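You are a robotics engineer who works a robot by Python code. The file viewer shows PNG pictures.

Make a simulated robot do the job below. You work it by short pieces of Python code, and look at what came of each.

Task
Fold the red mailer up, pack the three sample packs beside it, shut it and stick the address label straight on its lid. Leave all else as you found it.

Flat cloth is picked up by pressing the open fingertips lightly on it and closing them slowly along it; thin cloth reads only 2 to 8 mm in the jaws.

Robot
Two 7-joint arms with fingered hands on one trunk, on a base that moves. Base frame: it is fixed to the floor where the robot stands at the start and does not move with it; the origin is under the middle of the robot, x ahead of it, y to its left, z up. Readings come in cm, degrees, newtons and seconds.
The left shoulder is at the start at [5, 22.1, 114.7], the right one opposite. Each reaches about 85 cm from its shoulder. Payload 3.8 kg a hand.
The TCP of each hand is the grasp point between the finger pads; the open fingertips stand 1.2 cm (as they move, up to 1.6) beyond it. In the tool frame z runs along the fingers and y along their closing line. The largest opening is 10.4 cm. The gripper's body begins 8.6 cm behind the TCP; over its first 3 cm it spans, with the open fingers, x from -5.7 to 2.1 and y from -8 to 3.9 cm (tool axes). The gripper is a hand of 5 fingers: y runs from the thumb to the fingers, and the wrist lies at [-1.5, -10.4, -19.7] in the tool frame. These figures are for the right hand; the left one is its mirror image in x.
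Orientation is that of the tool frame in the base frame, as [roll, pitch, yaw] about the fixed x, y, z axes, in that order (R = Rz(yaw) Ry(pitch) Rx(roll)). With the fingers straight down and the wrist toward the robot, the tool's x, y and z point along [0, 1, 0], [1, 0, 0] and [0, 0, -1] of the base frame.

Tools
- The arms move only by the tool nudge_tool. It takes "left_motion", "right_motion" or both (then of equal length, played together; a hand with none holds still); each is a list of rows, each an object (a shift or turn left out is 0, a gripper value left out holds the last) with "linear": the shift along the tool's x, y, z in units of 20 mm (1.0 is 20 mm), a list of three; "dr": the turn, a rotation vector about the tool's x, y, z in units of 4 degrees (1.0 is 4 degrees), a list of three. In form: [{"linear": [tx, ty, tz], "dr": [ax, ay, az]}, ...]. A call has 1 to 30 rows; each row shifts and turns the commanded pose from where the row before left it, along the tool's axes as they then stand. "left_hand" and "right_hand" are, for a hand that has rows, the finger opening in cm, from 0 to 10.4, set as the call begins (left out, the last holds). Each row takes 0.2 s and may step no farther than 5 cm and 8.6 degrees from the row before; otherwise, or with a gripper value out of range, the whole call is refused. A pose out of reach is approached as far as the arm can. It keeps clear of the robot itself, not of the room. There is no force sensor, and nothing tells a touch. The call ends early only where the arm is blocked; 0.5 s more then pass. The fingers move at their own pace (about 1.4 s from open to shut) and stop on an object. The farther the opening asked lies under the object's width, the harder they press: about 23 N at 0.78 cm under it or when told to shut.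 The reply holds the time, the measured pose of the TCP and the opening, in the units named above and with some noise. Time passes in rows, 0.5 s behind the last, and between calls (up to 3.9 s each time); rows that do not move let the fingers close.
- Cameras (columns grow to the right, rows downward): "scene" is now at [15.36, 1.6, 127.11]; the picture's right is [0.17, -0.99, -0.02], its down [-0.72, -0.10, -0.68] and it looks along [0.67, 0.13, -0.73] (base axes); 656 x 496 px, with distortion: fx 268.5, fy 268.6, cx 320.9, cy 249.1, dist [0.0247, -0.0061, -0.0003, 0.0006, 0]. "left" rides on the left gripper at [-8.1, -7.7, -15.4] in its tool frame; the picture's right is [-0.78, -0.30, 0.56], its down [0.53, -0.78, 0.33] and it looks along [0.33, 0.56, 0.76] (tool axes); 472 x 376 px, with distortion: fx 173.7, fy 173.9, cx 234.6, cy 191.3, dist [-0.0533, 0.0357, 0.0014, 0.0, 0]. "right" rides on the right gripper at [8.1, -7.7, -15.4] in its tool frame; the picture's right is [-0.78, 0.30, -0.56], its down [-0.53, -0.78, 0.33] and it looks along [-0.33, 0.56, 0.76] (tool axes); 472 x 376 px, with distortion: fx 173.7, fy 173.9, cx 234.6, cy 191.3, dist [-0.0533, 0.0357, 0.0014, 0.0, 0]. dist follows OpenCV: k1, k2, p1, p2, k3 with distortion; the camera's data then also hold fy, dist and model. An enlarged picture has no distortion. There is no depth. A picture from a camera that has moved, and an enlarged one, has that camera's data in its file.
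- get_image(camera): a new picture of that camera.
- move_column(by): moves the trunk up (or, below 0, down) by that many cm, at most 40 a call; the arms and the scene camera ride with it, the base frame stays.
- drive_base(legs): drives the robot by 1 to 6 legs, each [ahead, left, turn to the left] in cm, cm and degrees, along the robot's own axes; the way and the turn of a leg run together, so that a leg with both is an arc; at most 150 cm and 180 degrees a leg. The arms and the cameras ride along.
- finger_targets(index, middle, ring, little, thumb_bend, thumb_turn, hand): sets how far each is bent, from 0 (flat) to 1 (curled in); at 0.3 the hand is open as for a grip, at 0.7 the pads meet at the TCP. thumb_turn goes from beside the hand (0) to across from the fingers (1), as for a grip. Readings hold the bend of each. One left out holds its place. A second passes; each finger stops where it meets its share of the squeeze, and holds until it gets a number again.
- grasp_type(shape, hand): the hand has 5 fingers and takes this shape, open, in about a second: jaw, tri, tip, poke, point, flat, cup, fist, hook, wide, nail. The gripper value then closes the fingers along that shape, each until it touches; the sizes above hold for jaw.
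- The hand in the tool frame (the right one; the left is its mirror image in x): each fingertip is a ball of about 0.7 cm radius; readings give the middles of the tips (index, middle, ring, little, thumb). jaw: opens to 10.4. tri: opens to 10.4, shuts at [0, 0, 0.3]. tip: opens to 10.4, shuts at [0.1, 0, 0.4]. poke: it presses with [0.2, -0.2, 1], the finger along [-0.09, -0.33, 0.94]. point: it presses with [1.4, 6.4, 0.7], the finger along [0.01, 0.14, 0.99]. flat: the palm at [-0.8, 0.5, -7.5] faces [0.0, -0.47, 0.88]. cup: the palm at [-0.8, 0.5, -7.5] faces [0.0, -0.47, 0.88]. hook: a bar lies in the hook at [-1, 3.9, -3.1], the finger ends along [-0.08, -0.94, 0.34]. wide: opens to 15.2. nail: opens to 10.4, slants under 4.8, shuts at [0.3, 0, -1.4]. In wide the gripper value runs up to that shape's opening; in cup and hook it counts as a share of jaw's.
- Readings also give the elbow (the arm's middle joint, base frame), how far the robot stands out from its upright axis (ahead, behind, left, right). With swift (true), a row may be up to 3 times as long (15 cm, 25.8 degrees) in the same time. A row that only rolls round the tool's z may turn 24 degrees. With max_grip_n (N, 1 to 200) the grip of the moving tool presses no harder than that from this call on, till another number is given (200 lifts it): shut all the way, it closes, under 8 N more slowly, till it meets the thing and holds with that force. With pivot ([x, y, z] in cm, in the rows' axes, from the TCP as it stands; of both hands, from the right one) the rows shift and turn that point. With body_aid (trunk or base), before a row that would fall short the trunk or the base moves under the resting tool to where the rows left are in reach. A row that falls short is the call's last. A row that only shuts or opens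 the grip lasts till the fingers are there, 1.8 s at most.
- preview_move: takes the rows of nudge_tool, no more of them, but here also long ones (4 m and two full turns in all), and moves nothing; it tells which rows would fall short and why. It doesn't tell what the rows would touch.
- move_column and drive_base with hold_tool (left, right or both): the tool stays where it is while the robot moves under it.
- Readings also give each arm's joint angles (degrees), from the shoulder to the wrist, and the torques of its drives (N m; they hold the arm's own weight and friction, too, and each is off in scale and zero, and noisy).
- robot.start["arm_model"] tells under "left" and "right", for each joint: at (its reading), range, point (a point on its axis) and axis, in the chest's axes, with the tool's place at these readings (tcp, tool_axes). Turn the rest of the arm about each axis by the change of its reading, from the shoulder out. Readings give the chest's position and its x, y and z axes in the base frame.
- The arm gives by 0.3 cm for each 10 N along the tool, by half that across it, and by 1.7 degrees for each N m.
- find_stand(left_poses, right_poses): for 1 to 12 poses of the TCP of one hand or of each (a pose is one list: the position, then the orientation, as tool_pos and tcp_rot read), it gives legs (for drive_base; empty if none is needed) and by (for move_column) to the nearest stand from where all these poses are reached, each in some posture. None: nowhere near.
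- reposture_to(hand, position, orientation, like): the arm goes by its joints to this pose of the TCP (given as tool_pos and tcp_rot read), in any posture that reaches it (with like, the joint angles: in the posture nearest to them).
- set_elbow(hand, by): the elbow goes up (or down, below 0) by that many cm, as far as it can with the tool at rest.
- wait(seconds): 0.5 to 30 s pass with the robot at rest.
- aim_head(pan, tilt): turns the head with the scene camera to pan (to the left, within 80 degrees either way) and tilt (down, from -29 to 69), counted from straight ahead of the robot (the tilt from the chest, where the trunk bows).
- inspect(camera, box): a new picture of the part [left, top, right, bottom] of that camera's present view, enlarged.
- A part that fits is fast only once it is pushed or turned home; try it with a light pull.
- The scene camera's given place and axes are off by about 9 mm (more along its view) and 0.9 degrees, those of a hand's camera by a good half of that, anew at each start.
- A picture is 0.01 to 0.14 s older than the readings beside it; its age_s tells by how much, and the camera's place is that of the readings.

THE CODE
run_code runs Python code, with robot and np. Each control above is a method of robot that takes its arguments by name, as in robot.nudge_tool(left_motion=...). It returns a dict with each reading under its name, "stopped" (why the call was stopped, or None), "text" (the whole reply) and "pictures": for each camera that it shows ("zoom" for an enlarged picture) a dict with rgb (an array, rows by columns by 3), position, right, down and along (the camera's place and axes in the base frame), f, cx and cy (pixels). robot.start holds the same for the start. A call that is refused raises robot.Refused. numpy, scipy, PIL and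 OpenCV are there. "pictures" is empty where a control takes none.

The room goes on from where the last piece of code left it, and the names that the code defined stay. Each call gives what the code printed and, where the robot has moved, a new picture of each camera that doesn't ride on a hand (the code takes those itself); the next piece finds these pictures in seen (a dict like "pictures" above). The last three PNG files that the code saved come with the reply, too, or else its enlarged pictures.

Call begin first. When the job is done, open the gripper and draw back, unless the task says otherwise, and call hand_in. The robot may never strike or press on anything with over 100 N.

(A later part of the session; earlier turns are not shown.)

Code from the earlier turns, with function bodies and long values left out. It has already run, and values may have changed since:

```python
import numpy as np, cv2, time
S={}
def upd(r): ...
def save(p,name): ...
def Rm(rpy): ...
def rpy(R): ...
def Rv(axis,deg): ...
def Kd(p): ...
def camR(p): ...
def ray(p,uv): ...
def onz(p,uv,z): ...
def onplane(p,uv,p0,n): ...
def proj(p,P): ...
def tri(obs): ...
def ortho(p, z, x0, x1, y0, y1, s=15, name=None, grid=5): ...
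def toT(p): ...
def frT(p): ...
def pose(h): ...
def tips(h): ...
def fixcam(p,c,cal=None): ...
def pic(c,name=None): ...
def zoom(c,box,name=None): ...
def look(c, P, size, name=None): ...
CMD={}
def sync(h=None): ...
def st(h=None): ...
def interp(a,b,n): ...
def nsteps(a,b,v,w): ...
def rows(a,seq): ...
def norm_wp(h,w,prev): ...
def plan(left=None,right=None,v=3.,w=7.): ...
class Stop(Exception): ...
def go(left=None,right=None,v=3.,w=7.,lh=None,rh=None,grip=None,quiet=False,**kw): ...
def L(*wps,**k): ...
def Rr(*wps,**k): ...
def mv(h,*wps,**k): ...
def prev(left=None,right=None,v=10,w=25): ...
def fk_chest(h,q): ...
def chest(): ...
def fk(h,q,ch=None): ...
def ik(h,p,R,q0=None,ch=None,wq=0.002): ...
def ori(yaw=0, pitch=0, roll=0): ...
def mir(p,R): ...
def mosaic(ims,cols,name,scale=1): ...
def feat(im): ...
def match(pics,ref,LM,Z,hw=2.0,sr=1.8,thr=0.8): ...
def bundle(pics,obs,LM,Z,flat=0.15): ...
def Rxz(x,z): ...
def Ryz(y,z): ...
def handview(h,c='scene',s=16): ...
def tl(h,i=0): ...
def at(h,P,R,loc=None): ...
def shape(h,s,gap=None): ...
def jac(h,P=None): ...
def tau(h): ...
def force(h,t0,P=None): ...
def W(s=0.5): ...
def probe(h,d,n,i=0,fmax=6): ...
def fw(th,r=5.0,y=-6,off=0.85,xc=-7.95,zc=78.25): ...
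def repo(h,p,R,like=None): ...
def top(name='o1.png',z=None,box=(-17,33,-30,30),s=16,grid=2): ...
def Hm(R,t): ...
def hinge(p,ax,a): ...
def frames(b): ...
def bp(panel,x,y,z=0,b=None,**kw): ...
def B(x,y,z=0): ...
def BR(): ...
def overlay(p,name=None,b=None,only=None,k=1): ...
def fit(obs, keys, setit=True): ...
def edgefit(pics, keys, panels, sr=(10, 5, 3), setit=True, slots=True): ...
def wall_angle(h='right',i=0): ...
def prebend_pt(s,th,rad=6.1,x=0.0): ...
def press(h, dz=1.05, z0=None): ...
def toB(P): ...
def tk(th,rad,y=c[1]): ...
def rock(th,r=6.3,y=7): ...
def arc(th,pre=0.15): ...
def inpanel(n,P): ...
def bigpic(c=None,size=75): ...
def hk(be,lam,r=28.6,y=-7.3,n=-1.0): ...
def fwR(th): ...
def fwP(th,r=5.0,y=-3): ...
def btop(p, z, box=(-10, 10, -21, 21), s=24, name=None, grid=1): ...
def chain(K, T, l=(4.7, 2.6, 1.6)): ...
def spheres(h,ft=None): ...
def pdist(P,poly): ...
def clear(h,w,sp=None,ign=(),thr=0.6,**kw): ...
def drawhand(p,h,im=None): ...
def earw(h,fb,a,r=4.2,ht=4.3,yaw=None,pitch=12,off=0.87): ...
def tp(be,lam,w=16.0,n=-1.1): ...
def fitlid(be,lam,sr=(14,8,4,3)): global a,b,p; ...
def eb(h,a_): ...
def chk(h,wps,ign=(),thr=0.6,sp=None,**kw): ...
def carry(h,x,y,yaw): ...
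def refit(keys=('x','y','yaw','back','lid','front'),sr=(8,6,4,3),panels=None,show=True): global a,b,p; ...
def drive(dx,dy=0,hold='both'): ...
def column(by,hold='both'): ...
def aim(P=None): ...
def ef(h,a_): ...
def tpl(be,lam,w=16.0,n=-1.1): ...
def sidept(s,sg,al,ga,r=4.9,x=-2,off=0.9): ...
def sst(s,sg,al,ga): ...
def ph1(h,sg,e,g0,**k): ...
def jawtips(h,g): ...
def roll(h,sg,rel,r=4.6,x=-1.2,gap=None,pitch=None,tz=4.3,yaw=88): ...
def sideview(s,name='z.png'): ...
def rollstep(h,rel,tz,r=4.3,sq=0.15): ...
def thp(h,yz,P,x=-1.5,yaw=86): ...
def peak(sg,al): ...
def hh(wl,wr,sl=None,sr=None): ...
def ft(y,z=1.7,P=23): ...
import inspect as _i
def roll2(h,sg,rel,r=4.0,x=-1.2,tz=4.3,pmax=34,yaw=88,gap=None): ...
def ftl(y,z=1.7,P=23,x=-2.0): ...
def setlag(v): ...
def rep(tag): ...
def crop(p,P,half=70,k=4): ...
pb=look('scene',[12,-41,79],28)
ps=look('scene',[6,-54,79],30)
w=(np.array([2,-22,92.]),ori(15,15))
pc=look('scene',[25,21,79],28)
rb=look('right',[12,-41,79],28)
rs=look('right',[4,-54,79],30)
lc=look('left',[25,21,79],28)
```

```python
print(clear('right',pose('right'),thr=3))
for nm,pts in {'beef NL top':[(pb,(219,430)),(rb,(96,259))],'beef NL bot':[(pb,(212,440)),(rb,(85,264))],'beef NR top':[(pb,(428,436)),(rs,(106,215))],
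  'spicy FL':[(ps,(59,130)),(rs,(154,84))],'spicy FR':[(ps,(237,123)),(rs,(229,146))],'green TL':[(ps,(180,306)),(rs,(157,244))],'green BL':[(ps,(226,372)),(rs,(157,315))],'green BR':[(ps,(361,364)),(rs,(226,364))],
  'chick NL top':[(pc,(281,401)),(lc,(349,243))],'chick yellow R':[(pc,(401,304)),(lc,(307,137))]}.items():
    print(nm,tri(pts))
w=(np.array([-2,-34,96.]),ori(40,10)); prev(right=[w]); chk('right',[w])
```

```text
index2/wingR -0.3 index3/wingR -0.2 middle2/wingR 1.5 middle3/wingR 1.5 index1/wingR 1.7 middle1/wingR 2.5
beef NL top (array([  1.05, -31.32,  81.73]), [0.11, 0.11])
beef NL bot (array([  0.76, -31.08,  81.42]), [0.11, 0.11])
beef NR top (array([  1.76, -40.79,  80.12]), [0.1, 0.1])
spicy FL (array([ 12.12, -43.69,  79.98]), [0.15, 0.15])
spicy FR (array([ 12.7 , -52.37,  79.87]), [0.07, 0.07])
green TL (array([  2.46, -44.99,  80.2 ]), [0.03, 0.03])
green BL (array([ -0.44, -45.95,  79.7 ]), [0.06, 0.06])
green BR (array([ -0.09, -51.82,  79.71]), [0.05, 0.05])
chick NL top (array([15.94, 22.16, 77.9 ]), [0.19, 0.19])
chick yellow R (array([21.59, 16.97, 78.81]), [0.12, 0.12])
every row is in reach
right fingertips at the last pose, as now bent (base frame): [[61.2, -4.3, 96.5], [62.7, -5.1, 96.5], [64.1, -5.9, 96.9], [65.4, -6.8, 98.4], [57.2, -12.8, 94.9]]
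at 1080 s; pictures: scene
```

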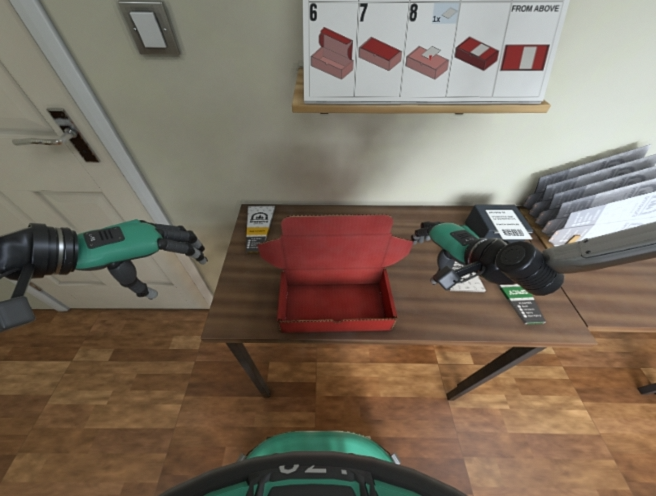

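```python
Rr((CMD['right'][0]+[-2,-3,0],CMD['right'][1]),w,v=1.5)
r=robot.set_elbow(hand='right',by=-25); upd(r); st()
refit(('x','y','yaw','lid'),sr=(6,4,3),panels=['front','sideL','stripL','sideR','stripR','lid','tuck'])
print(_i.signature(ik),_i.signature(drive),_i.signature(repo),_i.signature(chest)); print(chest(),S['right_elbow'],S['stands out'])
```

```text
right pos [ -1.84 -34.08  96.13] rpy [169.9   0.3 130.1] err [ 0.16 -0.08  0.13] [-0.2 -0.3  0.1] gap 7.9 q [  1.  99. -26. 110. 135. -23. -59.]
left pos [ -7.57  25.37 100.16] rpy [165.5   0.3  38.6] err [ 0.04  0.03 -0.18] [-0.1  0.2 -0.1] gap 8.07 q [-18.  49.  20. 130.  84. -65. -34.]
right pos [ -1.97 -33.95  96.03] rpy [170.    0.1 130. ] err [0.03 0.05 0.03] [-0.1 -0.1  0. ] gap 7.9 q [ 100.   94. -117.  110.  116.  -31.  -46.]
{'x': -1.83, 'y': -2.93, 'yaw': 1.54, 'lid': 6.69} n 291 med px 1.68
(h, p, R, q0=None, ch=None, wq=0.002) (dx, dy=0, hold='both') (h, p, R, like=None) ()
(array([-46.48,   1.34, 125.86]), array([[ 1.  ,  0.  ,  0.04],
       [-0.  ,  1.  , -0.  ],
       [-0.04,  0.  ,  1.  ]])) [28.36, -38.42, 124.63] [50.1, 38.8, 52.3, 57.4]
at 1086 s; pictures: scene, z.png
```

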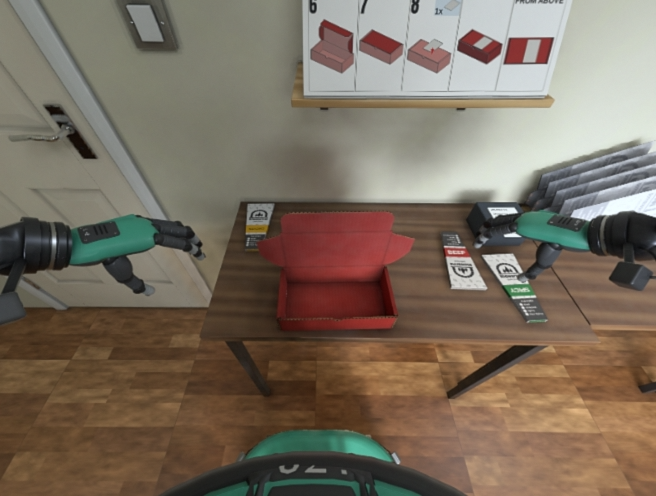

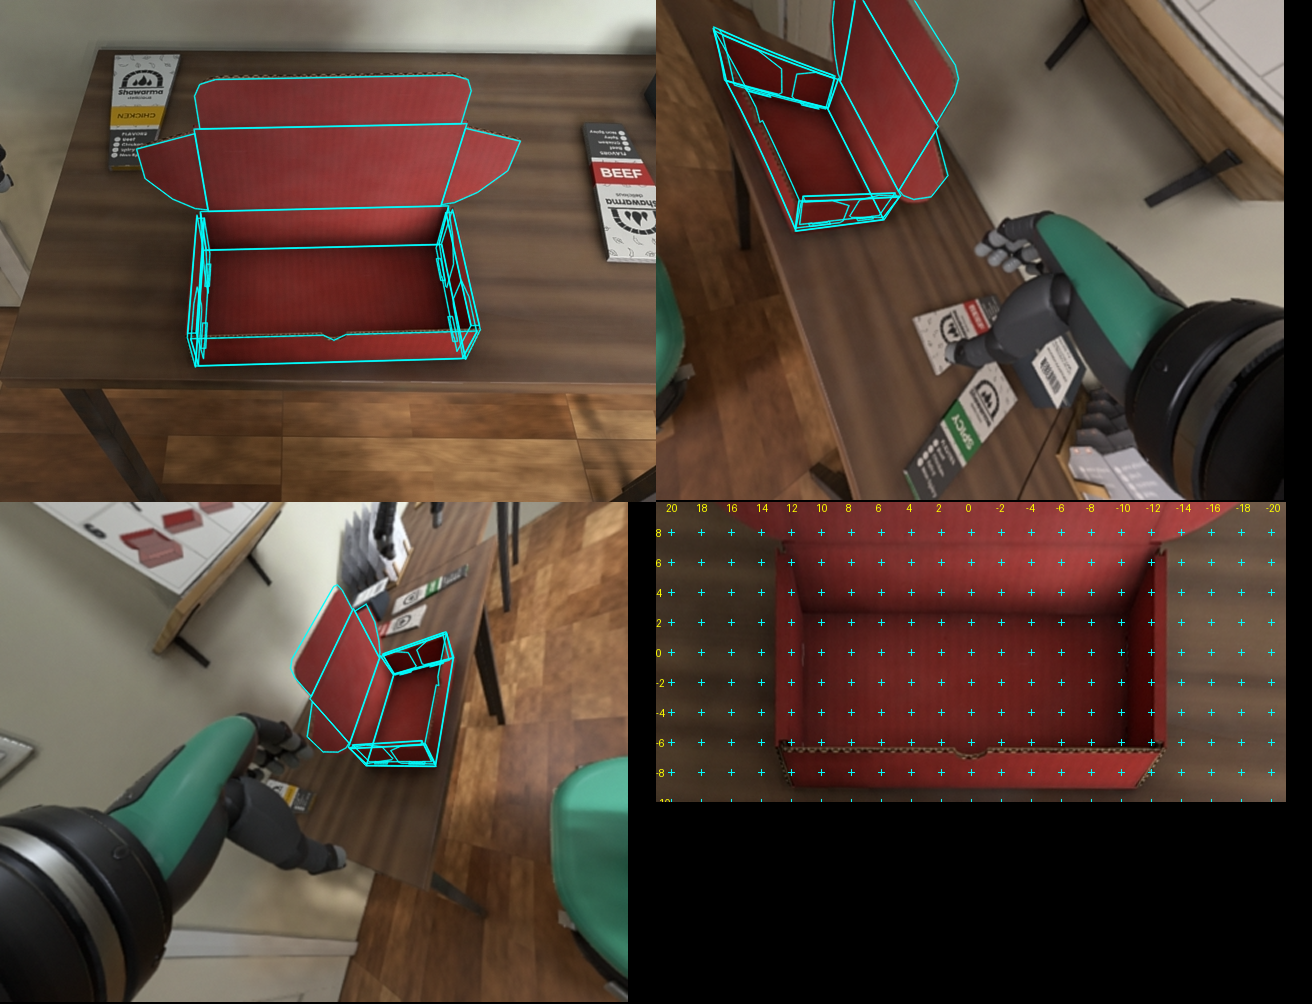

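```python
pb=look('scene',[11,-38,79],28); ps=look('scene',[3,-50,79],30); rb=look('right',[11,-38,79],24); rs=look('right',[3,-50,79],26)
mosaic([pb,rb,ps,rs],2,'z.png')
c0,A0=chest()
qr=np.array([20,30,-30,80,80,-60,-60.])
for cx,cy in [(-47,-22),(-50,-16),(-52,-22)]:
    ch=(np.array([cx,cy,c0[2]]),A0); print(cx,cy)
    for nm,w in [('beef',(np.array([11,-37.5,79.]),ori(90,0))),('spicy',(np.array([3,-49,79.]),ori(90,0))),('up',(np.array([0,-35,92.]),ori(50,0))),('over',(np.array([-4,-3,92.]),ori(0,0))),('place',(np.array([-2,-3,79.5]),ori(0,0)))]:
        q,e=ik('right',*w,q0=qr,ch=ch); print('  ',nm,np.round(q),round(e,3))
print([j['range'] for j in robot.start['arm_model']['right']['joints']] if 'joints' in robot.start['arm_model']['right'] else robot.start['arm_model']['right'])
```

```text
-47 -22
   beef [ 56.  11. -37.  24.  76. -74. -98.] 0.008
   spicy [ 35.  35. -31.  60.  83. -80. -92.] 0.001
   up [ 20.  35. -24. 111.  51. -74. -16.] 0.001
   over [ 30. -18. -58.  82. -17. -92.  57.] 0.002
   place [ 29. -18. -59.  60. -19. -72.  65.] 0.003
-50 -16
   beef [  63.   12.  -34.   11.   75.  -74. -108.] 2.345
   spicy [  49.   30.  -32.   33.   81.  -84. -108.] 0.004
   up [ 23.  41. -23. 103.  61. -71. -24.] 0.001
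   over [ 28. -11. -51.  90. -16. -91.  50.] 0.002
   place [ 25. -12. -51.  69. -19. -70.  56.] 0.002
-52 -22
   beef [  63.    6.  -35.   11.   74.  -70. -103.] 3.309
   spicy [  50.   25.  -34.   34.   80.  -81. -102.] 0.004
   up [ 29.  32. -28.  99.  54. -72. -20.] 0.001
   over [ 38. -19. -55.  72. -12. -87.  57.] 0.002
   place [ 40. -22. -60.  45. -12. -65.  66.] 0.003
{'at': [37.05, 13.36, -10.3, 126.2, 12.77, -115.14, 17.81], 'range': [[-66.0, 170.0], [-23.0, 147.0], [-147.0, 147.0], [2.0, 144.0], [-164.0, 164.0], [-115.0, 115.0], [-172.0, 172.0]], 'point': [[3.97, -15.21, 0.02], [3.97, -22.11, 0.02], [9.1, -24.14, -6.78], [23.49, -28.35, -20.99], [29.53, -25.69, -12.31], [36.38, -19.52, 7.99], [40.28, -19.52, 4.11]], 'axis': [[0.0, -1.0, 0.0], [-0.798, 0.0, -0.6027], [0.5864, -0.2311, -0.7764], [0.0056, -0.9573, 0.2892], [0.3074, 0.2768, 0.9104], [0.2158, -0.9521, 0.2167], [0.7084, 0.0, -0.7058]], 'slides': [False, False, False, False, False, False, False], 'tcp': [49.51, -18.02, -10.06], 'tool_axes': [[0.0, 1.0, 0.0], [0.99, 0.0, 0.141], [0.141, 0.0, -0.99]]}
at 1086 s; pictures: z.png
```

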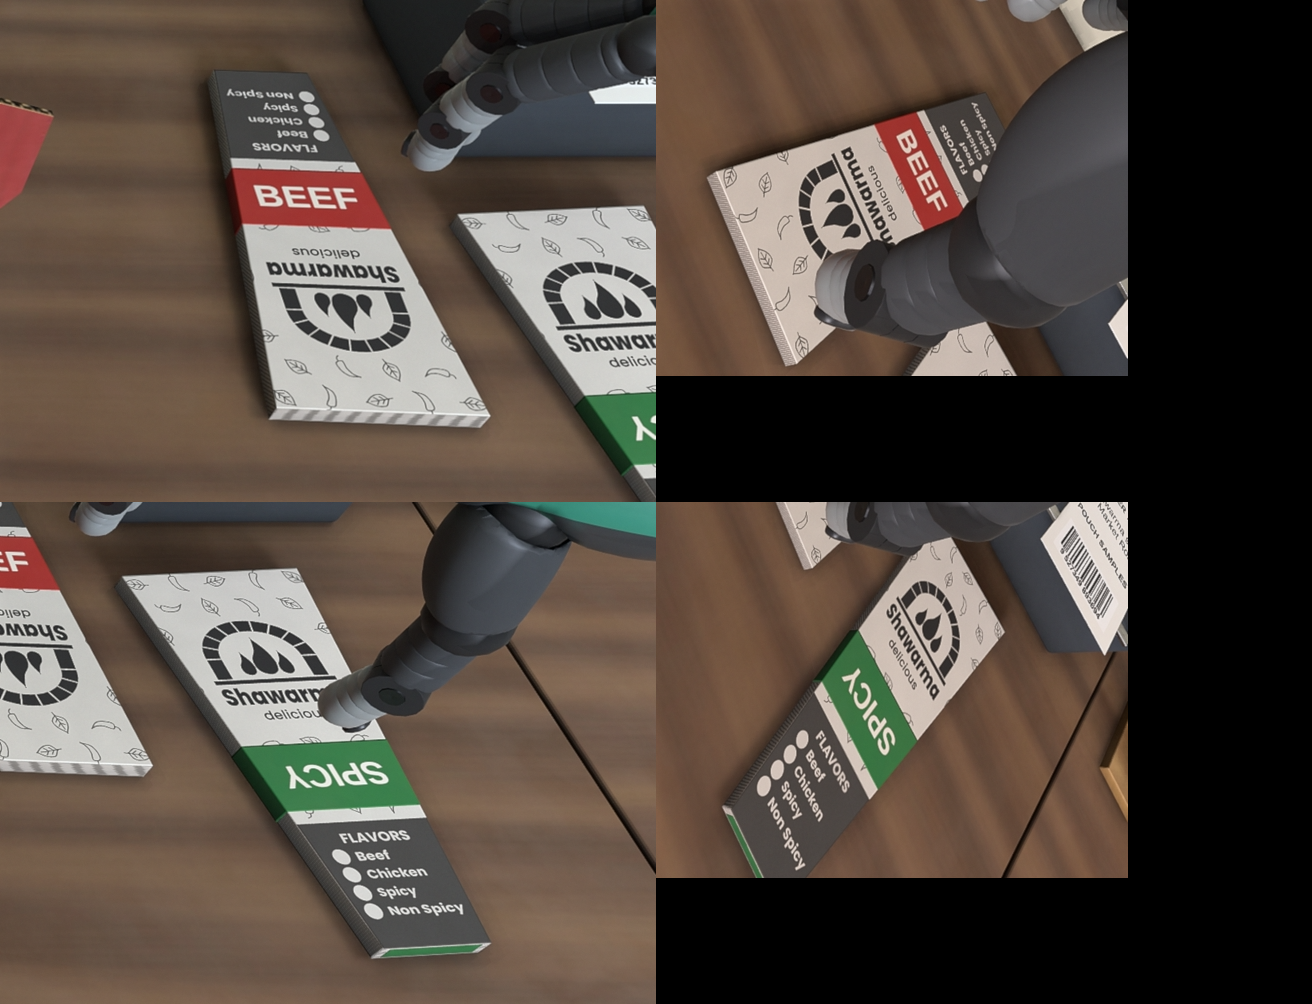

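```python
from scipy.optimize import least_squares
def packpts(x,y,a,Lp,w1,w2,t,z0=78.0):
    # a: heading of the wide end; keys: W/N wide/narrow, l/r left/right looking toward the wide end, t/b
    R=Rv([0,0,1],a+1e-9); o={}
    for e,xx,ww in (('W',Lp/2,w1),('N',-Lp/2,w2)):
        for sd,s in (('l',1),('r',-1)):
            for tb,z in (('t',t),('b',0)): o[e+sd+tb]=np.array([x,y,z0])+R@[xx,s*ww/2,z]
    return o
obsB=[(pb,(277,408),'Wrt'),(pb,(490,416),'Wlt'),(pb,(214,70),'Nrt'),(pb,(307,72),'Nlt'),(pb,(269,418),'Wrb'),(pb,(481,428),'Wlb'),(rb,(63,172),'Wrt'),(rb,(52,177),'Wrb'),(rb,(141,364),'Wlt'),(rb,(331,95),'Nrt')]
obsS=[(ps,(123,74),'Wlt'),(ps,(297,67),'Wrt'),(ps,(380,448),'Nlt'),(ps,(490,440),'Nrt'),(ps,(371,456),'Nlb'),(ps,(480,449),'Nrb'),(rs,(348,129),'Wrt'),(rs,(75,304),'Nlt'),(rs,(67,307),'Nlb')]
def res(v):
    r=[]
    for obs,q in ((obsB,v[0:3]),(obsS,v[3:6])):
        o=packpts(*q,*v[6:10])
        for p_,uv,k in obs: r+=list(np.ravel(proj(p_,o[k]))[:2]-np.array(uv))
    return np.array(r)
sol=least_squares(res,[12,-37,180,3,-49,0,20,8.5,4.5,1.2]); print(np.round(sol.x,2)); print(np.round(res(sol.x)))
PKD=sol.x[6:10]; PB=sol.x[:3]; PS=sol.x[3:6]
obsC=[(pc,(295,131),'Wlt'),(pc,(456,127),'Wrt'),(pc,(281,401),'Nlt'),(pc,(280,413),'Nlb'),(lc,(349,243),'Nlt'),(lc,(383,158),'Nrt')]
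def resc(v):
    o=packpts(*v,*PKD); return np.concatenate([np.ravel(proj(p_,o[k]))[:2]-np.array(uv) for p_,uv,k in obsC])
sc=least_squares(resc,[24,20,0]); PC=sc.x; print(PC,np.round(resc(PC)))
```

```text
[ 12.46 -37.94 177.23   3.69 -49.61   2.87  19.84   8.79   4.56   0.66]
[ 1.  6.  0.  6.  0.  3.  0.  5.  3.  4.  2.  3.  4. -4.  8. -5.  6. -5.  7. -7. -1.  2. -1.  2.  3.  4.  0.  6.  2.  3. -0.  4.  7. -3.  6. -2.  7. -7.]
[25.21 19.97  1.09] [ 1.  0. -1.  2. -3.  5.  1.  2. -3. -5. -6.  0.]
at 1086 s; pictures: none, as the robot has not moved
```

```python
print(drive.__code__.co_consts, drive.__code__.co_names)
w=(np.array([-16,42,98.]),ori(-30,15)); prev(left=[w]); print(ik('left',*w))
```

```text
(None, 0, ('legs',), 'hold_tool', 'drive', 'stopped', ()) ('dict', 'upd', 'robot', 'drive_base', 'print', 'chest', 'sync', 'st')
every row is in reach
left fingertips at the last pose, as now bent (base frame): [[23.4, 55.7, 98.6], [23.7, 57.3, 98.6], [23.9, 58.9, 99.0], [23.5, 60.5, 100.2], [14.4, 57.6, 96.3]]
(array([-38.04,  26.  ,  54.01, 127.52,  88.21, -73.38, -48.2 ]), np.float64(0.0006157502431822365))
at 1086 s; pictures: scene
```

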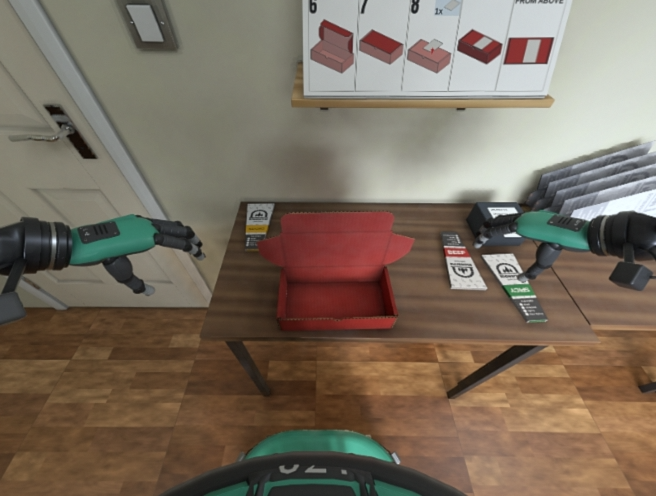

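```python
L((np.array([-14,42,99.]),ori(-30,15)),v=2.5,quiet=True)
drive(1.5,-21,hold='right'); print(S['right_elbow'],S['robot x, y, heading'])
```

```text
drive None [-45.16 -19.25 126.43]
left pos [-12.62  21.3   98.74] rpy [165.   -0.3  59.9] err [0. 0. 0.] [0. 0. 0.] gap 8.07 q [-37.  31.  52. 126.  88. -70. -46.]
right pos [ -2.01 -33.67  96.05] rpy [169.9   0.2 129.9] err [0. 0. 0.] [0. 0. 0.] gap 7.9 q [  91.   73. -113.  129.   45.  -30.   39.]
[45.68, -51.09, 124.93] [15.65, -10.17, 20.8]
at 1093 s; pictures: scene
```

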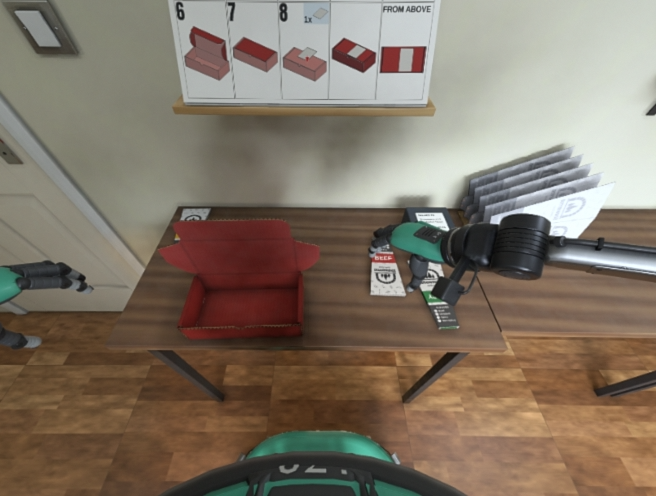

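```python
upd(robot.set_elbow(hand='right',by=-20)); st(); print(S['right_elbow'])
w=(np.array([4,-40,92.]),ori(87,5)); prev(right=[w]); chk('right',[w])
```

```text
left pos [-12.37  21.19  98.83] rpy [165.1  -0.3  59.8] err [ 0.25 -0.11  0.09] [ 0.1  0.1 -0.1] gap 8.07 q [-37.  31.  51. 126.  88. -70. -46.]
right pos [ -1.94 -33.64  96.04] rpy [169.9   0.2 129.7] err [ 0.06  0.03 -0.01] [ 0.   0.  -0.2] gap 7.9 q [  4.  46. -16. 129.  48. -61.  -1.]
[35.87, -47.62, 105.06]
every row is in reach
right fingertips at the last pose, as now bent (base frame): [[65.3, -7.9, 92.0], [66.9, -7.4, 92.0], [68.4, -6.8, 92.4], [69.9, -6.3, 93.9], [68.8, -16.7, 91.3]]
at 1095 s; pictures: scene
```

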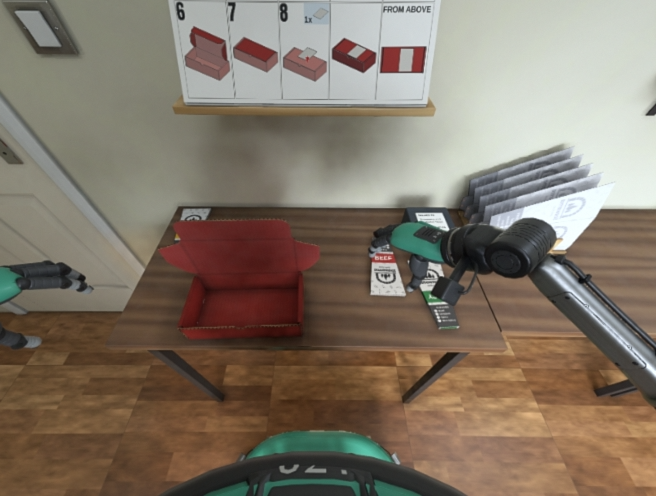

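```python
w=(np.array([-7,-47,88.]),ori(75,25)); prev(right=[w]); chk('right',[w]); Rr(w,v=2.5)
pl_=look('scene',[21,-52,85],26); rl_=look('right',[19,-52,85],24); pb2=look('scene',[9,-44,79],36); ll_=look('left',[19,-50,83],30)
mosaic([pl_,rl_,pb2,ll_],2,'z.png')
```

```text
every row is in reach
right fingertips at the last pose, as now bent (base frame): [[58.5, -18.4, 89.6], [60.2, -18.2, 89.6], [61.8, -18.1, 90.0], [63.5, -18.5, 91.4], [60.1, -26.9, 85.7]]
right pos [ -7.   -46.97  87.95] rpy [154.7   0.3 165.2] err [ 0.    0.03 -0.05] [ 0.2 -0.4  0.2] gap 7.9 q [-11.  50.   2.  96. 113. -71. -89.]
at 1097 s; pictures: scene, z.png
```

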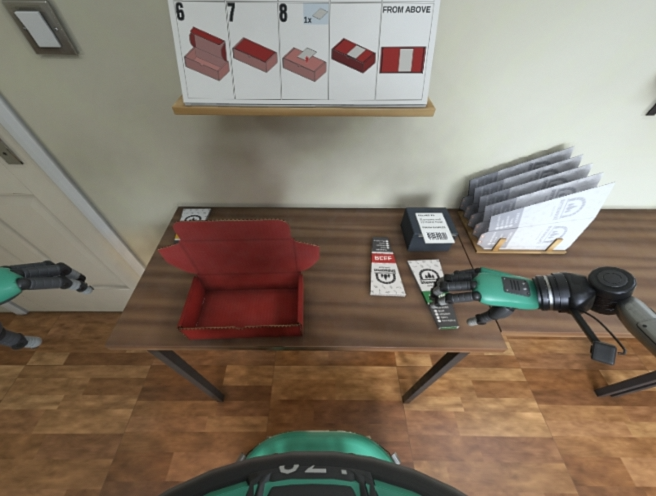

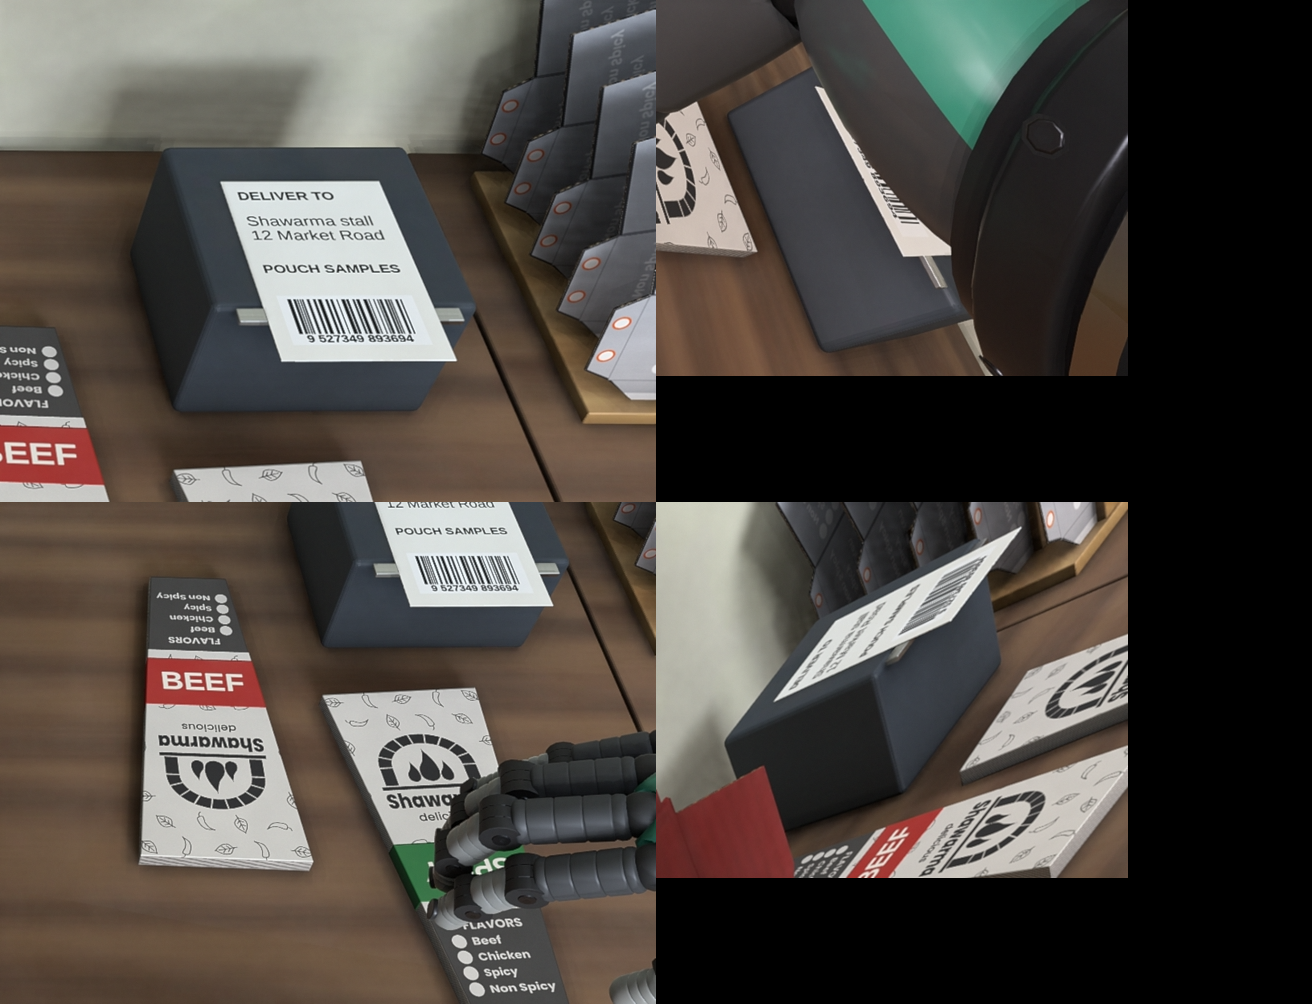

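```python
for nm,pts in {'lab NL':[(pl_,(281,361)),(rl_,(160,87)),(ll_,(273,132))],'lab NR':[(pl_,(456,361)),(rl_,(247,256)),(ll_,(365,26))],'lab FL':[(pl_,(221,182)),(ll_,(124,198))],'lab FR':[(pl_,(381,181)),(ll_,(213,86))],
 'prn top FL':[(pl_,(213,308)),(ll_,(219,170))],'prn bot FL':[(pl_,(175,410)),(ll_,(248,288)),(rl_,(73,115))],'prn bot FR':[(pl_,(418,410)),(rl_,(168,351))],
 'spicy Wl':[(pb2,(323,194)),(ll_,(306,271))],'spicy Wr':[(pl_,(362,461)),(rl_,(100,251))],'beef Wr top':[(pb2,(140,353)),(pb,(277,408)),(rb,(63,172))],'beef Wl top':[(pb2,(312,361)),(pb,(490,416)),(rb,(141,364))]}.items():
    print(nm,tri(pts))
obsB=[(pb2,(140,353),'Wrt'),(pb2,(312,361),'Wlt'),(pb2,(150,76),'Nrt'),(pb2,(225,77),'Nlt'),(pb2,(139,362),'Wrb'),(pb2,(309,369),'Wlb')]
def fitpack(obs,x0,dims=None):
    dims=PKD if dims is None else dims
    f=lambda v: np.concatenate([np.ravel(proj(p_,packpts(*v,*dims)[k]))[:2]-np.array(uv) for p_,uv,k in obs])
    s_=least_squares(f,x0); print(np.round(s_.x,2),np.round(f(s_.x))); return s_.x
PKD=np.array([19.8,8.75,4.55,0.75])
PB=fitpack(obsB,PB)
print(onz(pb2,(323,194),78.75),onz(pb2,(476,186),78.75),packpts(*PS,*PKD)['Wlt'],packpts(*PS,*PKD)['Wrt'])
```

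```text
lab NL (array([ 14.6 , -47.46,  85.4 ]), [0.52, 0.17, 0.42])
lab NR (array([ 13.89, -55.11,  85.62]), [0.07, 0.15, 0.15])
lab FL (array([ 25.18, -47.71,  85.46]), [0.21, 0.21])
lab FR (array([ 22.82, -54.27,  87.01]), [0.7, 0.7])
prn top FL (array([ 17.16, -45.41,  85.48]), [0.01, 0.01])
prn bot FL (array([ 17.25, -45.5 ,  78.37]), [0.07, 0.16, 0.22])
prn bot FR (array([ 16.96, -57.08,  78.68]), [0.1, 0.1])
spicy Wl (array([ 13.19, -44.58,  78.6 ]), [0.09, 0.09])
spicy Wr (array([ 13.35, -53.09,  79.28]), [0.03, 0.03])
beef Wr top (array([  2.87, -33.03,  78.6 ]), [0.19, 0.21, 0.31])
beef Wl top (array([  2.23, -41.7 ,  78.87]), [0.14, 0.26, 0.34])
[ 12.46 -37.72 177.22] [ 1.  2. -0.  0.  0. -2.  0. -0. -0.  0. -1. -0.]
[ 13.19 -44.52  78.75] [ 13.73 -53.38  78.75] [ 13.36 -44.75  78.75] [ 13.8  -53.49  78.75]
at 1097 s; pictures: none, as the robot has not moved
```

```python
spj=spheres('right',jawtips('right',7.6))
for x in (-1.0,-0.4,0.2):
    for P in (0,6,12):
        print(x,P,clear('right',(B(x,1,1.3),BR()@ori(0,P)),sp=spj,ign=[('','base'),('','table')],thr=1.2))
def packgrasp(PK,h,z=79.25):
    a=PK[2]; d=Rv([0,0,1],a+1e-9)@[1,0,0]; s=1 if h=='right' else -1
    yaw=(a+90+180)%180 if h=='right' else (a+90)%180-180
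    c=np.array([PK[0],PK[1],z])+d*1.05
    R=ori(yaw,0); return (c+R@np.array([0.25*s,0,0]),R),yaw
g,yaw=packgrasp(PB,'right'); print(g[0],yaw)
wps=[(np.array([4,-40,90.]),g[1]),(g[0]+[0,0,6],g[1]),g]
prev(right=wps)
```

```text
-1.0 0 thumb2/front -0.4 thumb3/front -0.4 thumb1/front 0.6 little1/lid 1.0 little1/back 1.1 little2/lid 1.1 little2/back 1.1
-1.0 6 thumb2/front -0.7 thumb3/front -0.6 thumb1/front -0.2
-1.0 12 thumb1/front -1.0 thumb2/front -0.8 thumb3/front -0.8
-0.4 0 thumb2/front 0.2 thumb3/front 0.2 little1/lid 0.4 little2/lid 0.5 little1/back 0.5 little2/back 0.5 little3/back 0.8
-0.4 6 thumb2/front -0.1 thumb3/front -0.0 thumb1/front 0.3 little1/lid 1.0 little2/lid 1.1 little2/back 1.1 little3/back 1.1
-0.4 12 thumb1/front -0.4 thumb2/front -0.2 thumb3/front -0.2
0.2 0 little1/lid -0.2 little2/lid -0.1 little1/back -0.1 little2/back -0.0 little3/back 0.2 ring2/back 0.5 ring3/back 0.5
0.2 6 little1/lid 0.4 little2/lid 0.5 little2/back 0.5 little3/back 0.5 thumb2/front 0.5 thumb3/front 0.6 little1/back 0.7
0.2 12 thumb1/front 0.2 thumb2/front 0.4 thumb3/front 0.4 little2/back 0.9 little3/back 1.0 ring2/back 1.0 little1/lid 1.0
[ 11.17 -37.66  79.25] 87.2176521248241
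every row is in reach
right fingertips at the last pose, as now bent (base frame): [[71.1, -3.2, 78.8], [72.7, -2.6, 78.8], [74.2, -2.0, 79.2], [75.7, -1.4, 80.7], [74.7, -12.0, 78.9]]
at 1097 s; pictures: scene
```

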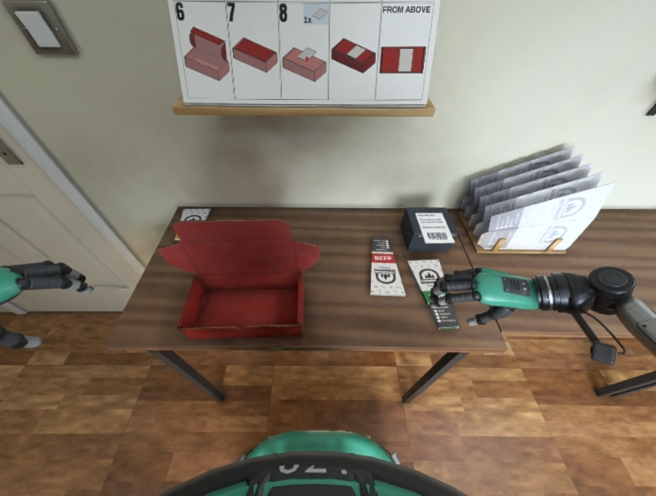

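```python
Rr(wps[0],v=2.5,quiet=True)
shape('right','tri',8.2)
def packgrasp(PK,h,z=79.25,off=0.0):
    a=PK[2]; d=Rv([0,0,1],a+1e-9)@[1,0,0]; s=1 if h=='right' else -1
    yaw=(a+90+180)%180 if h=='right' else (a+90)%180-180
    c=np.array([PK[0],PK[1],z])+d*off
    R=ori(yaw,0); return (c+R@np.array([0.15*s,0,0]),R),yaw
g,yaw=packgrasp(PB,'right')
Rr((g[0]+[0,0,9],g[1]),(g[0]+[0,0,2.0],g[1]),v=2)
print(tips('right'))
mosaic([look('scene',g[0],22),look('right',g[0],20)],2,'z.png')
sp=spheres('right',np.array(S['right_fingertips'])*[1,0.87,1])
for x in (-0.6,-0.2,0.2,0.6):
    print(x,clear('right',(B(x,0,1.3),BR()@ori(0,0)),sp=sp,ign=[('','base'),('','table')],thr=1.2))
```

```text
right tri [[1.0, 5.15, 0.39], [-0.89, 4.76, 0.44], [-2.48, -0.72, -5.51], [-3.73, -0.78, -6.25], [-0.03, -4.74, 0.3]] 8.34
right pos [ 12.36 -38.01  81.3 ] rpy [-179.8   -0.1  176.8] err [ 0.04 -0.29  0.05] [-0.2  0.1 -0.4] gap 8.34 q [ 51.  20. -36.  39.  77. -76. -90.]
[[ 11.62 -33.12  80.84]
 [ 13.51 -33.3   80.84]
 [ 14.81 -38.84  86.81]
 [ 16.   -39.01  87.53]
 [ 12.11 -42.84  80.97]]
-0.6 thumb2/front 0.4 thumb3/front 0.4 thumb1/front 1.1
-0.2 thumb2/front 0.8 thumb3/front 0.8
0.2 middle1/back 1.0 middle2/back 1.0 middle3/back 1.0 thumb2/front 1.2
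0.6 middle1/back 0.6 middle2/back 0.6 middle3/back 0.6 index3/back 0.9 index2/back 0.9 middle1/lid 1.0 index1/back 1.2
at 1105 s; pictures: scene, z.png
```

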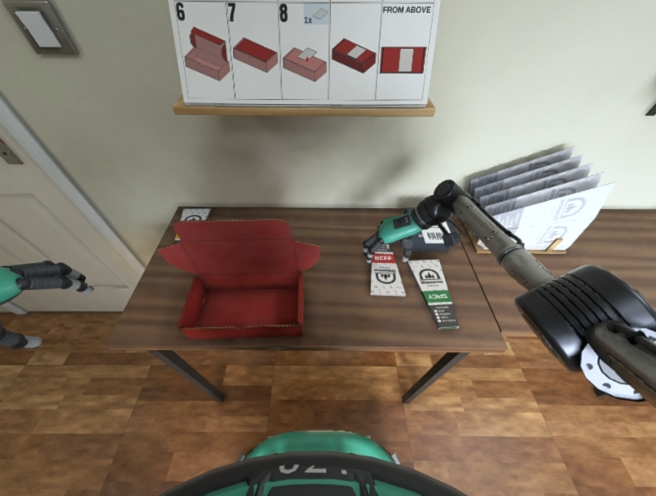

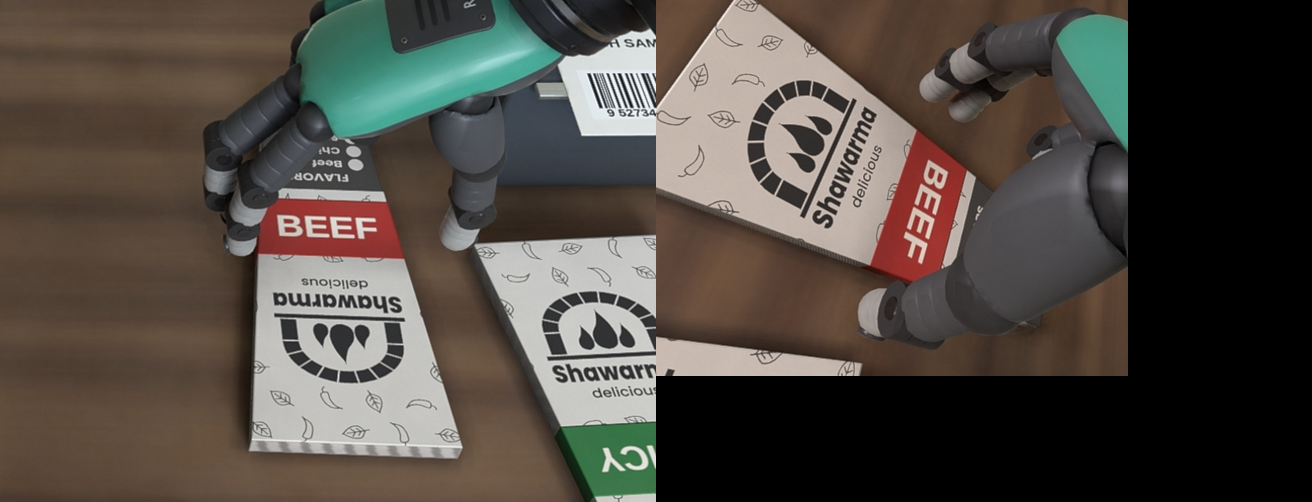

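```python
def pickflat(h,g,dy=0.0,gripn=10):
    mv(h,g[0]+[0,dy,0.45],v=0.8,quiet=True); t0=tau(h)
    for k in range(6):
        mv(h,CMD[h][0]+[0,0,-0.15],v=0.3,quiet=True); F=force(h,t0); z=tips(h)[[0,1,4],2]
        print(np.round(z,2),F)
        if F[2]<-1.8 or z.mean()<78.62: break
    go(**{h:[None,None,None],h[0]+'h':0},grip=gripn,quiet=True); W(1.0)
    print('gap',S[h+'_finger_gap'],tips(h)[[0,1,4]])
pickflat('right',g,dy=0.2)
Rr(CMD['right'][0]+[0,0,0.8],CMD['right'][0]+[0,0,3],v=0.6,quiet=True); print('gap',S['right_finger_gap'])
mosaic([look('scene',g[0],26),look('right',g[0],24)],2,'z.png')
```

```text
[79.1  79.1  79.23] [-0.13 -0.36 -0.1 ]
[78.79 78.79 78.92] [0.56 0.06 0.06]
[78.76 78.76 78.87] [ 0.67 -0.06 -0.87]
[78.75 78.75 78.82] [ 0.75  0.02 -2.36]
gap 6.23 [[ 11.64 -33.76  78.71]
 [ 13.34 -33.93  78.79]
 [ 12.07 -41.57  78.83]]
gap 6.23
at 1112 s; pictures: scene, z.png
```

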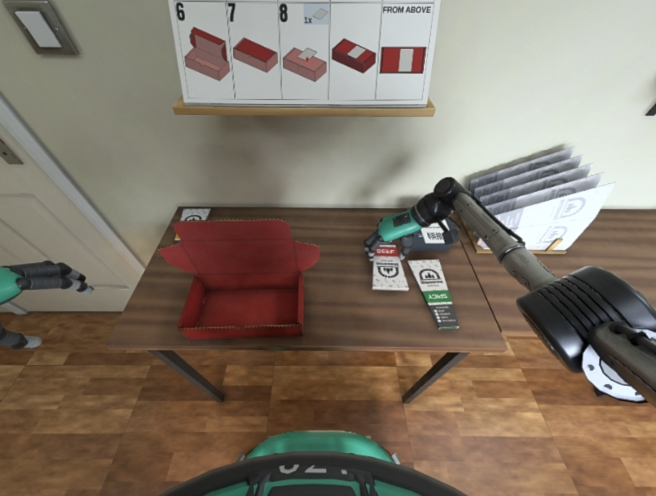

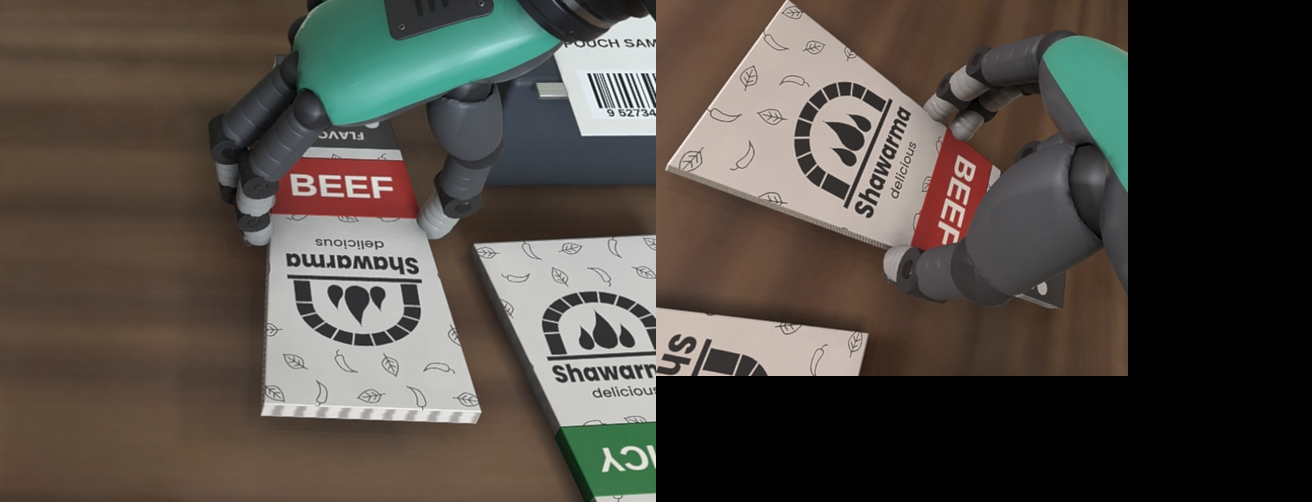

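```python
BP=['front','sideL','stripL','sideR','stripR']
p=bigpic(size=50); edgefit([p],['x','y','yaw'],BP,sr=(8,6,4,3))
R0=BR()@ori(0,0)
wps=[(np.array([11,-37,88.]),g[1]),(np.array([1,-31,89.]),ori(45,0)),(B(-2.5,-15,10.5),BR()@ori(12,0)),(B(-2,0,10),R0),(B(-0.2,0,8.6),R0)]
prev(right=wps); chk('right',wps,thr=1.0); print([hh(pose('left'),w)[2] for w in wps])
save(overlay(p),'z.png')
```

```text
{'x': -1.84, 'y': -2.86, 'yaw': 1.02} n 85 med px 0.87
every row is in reach
right fingertips at the last pose, as now bent (base frame): [[51.6, 22.4, 86.3], [52.0, 20.8, 86.4], [48.7, 17.7, 93.2], [49.2, 16.6, 93.9], [44.7, 18.8, 86.4]]
[np.float64(53.4), np.float64(45.9), np.float64(26.9), np.float64(9.9), np.float64(9.6)]
at 1112 s; pictures: scene, z.png
```

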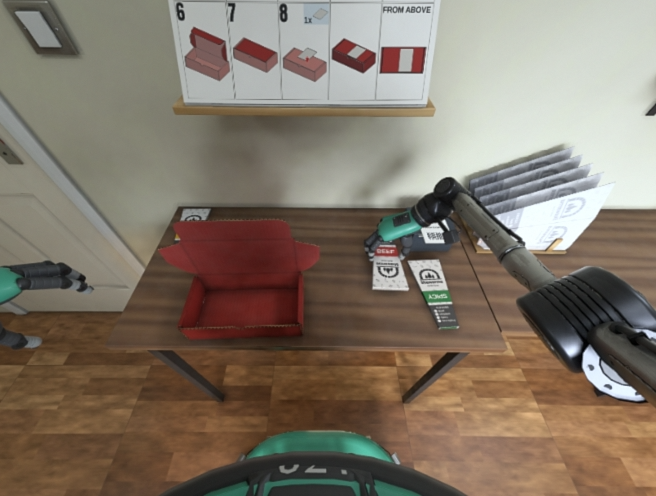

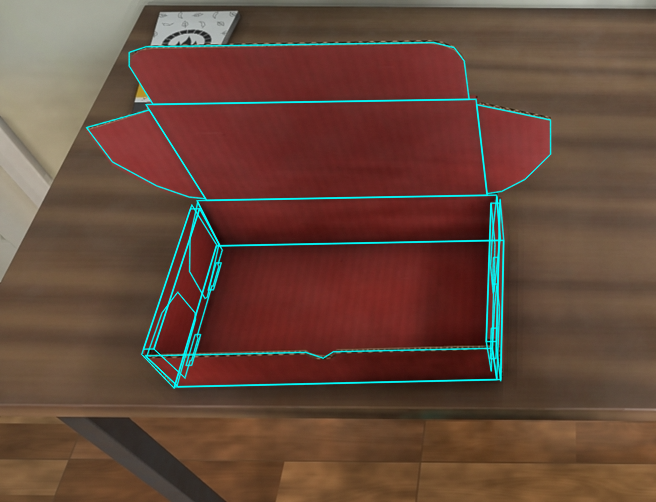

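```python
Rr(*wps,v=2.5,w=7); print(S['right_finger_gap'])
zp=toB(pose('right')[0])[2]-0.35
p=look('scene',B(0,0,5),34); a=pic('right')
mosaic([overlay(p,only=BP),btop(p,zp,(-10,10,-16,16),s=20,grid=2),overlay(a,only=BP,k=1.33),btop(a,zp,(-10,10,-16,16),s=20,grid=2)],2,'z.png')
```

```text
right pos [-2.02 -2.88 86.88] rpy [-179.9    0.2   91.1] err [ 0.02 -0.01  0.03] [-0.2  0.1  0.1] gap 6.25 q [ 35.  -8. -68.  83.  -6. -87.  67.]
6.25
at 1117 s; pictures: scene, z.png
```

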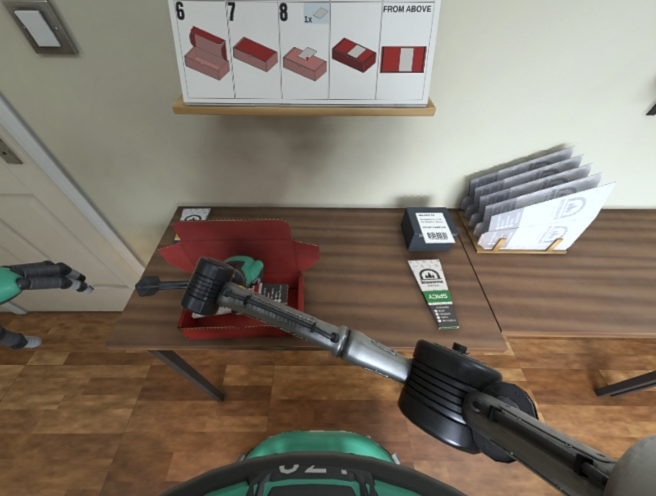

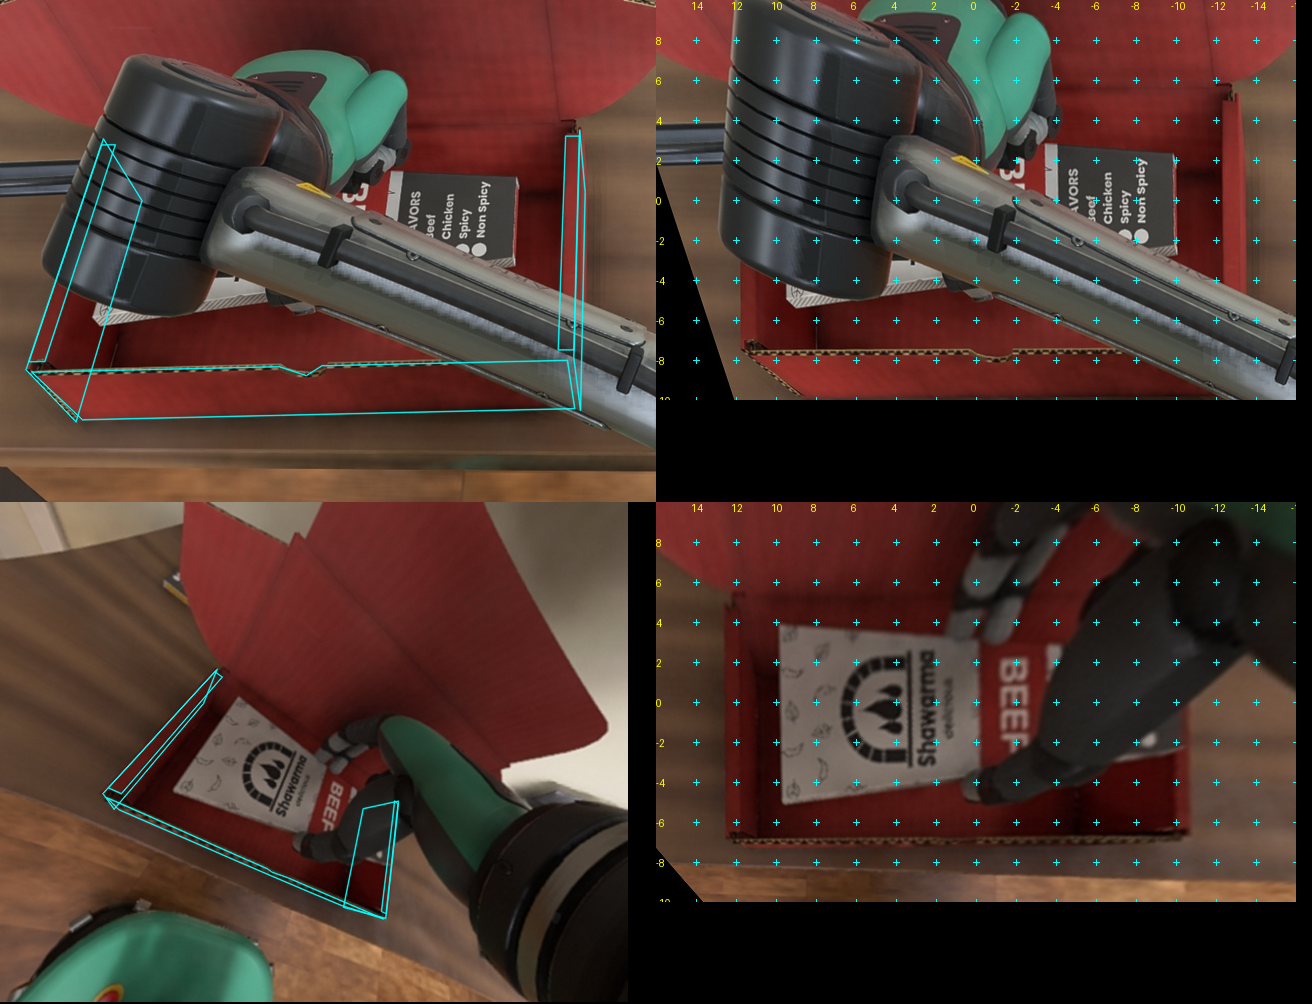

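```python
def putdown(h,x,y,zt,R,op):
    go(**{h:[(B(x,y,zt+1.0),R)]},v=1.2,quiet=True); t0=tau(h)
    for k in range(7):
        mv(h,CMD[h][0]+[0,0,-0.18],v=0.3,quiet=True); F=force(h,t0)
        if F[2]<-2.0: break
    print('down',toB(pose(h)[0]),F)
    mv(h,CMD[h][0]+[0,0,0.12],v=0.3,quiet=True)
    go(**{h:[None,None,None],h[0]+'h':op},quiet=True); W(0.6); print(S[h+'_finger_gap'])
    mv(h,CMD[h][0]+[0,0,2.0],v=0.7,quiet=True)
    mv(h,CMD[h][0]+[0,0,6.5],CMD[h][0]+[-2,0,8.5],v=2,quiet=True)
putdown('right',0.0,0.15,1.2,R0,7.3)
wps2=[(B(-2.5,-15,11.5),BR()@ori(12,0)),(np.array([-2,-36,89.]),ori(55,0))]
chk('right',wps2); Rr(*wps2,v=3,quiet=True)
p=look('scene',B(0,0,3),34); ps=look('scene',[3,-50,79],30); rs=look('right',[3,-50,79],26)
mosaic([p,btop(p,0.85,(-10,10,-16,16),s=20,grid=2),ps,rs],2,'z.png')
```

```text
down [0.15 0.05 1.65] [ 2.29  0.5  -2.49]
7.42
at 1129 s; pictures: scene, z.png
```

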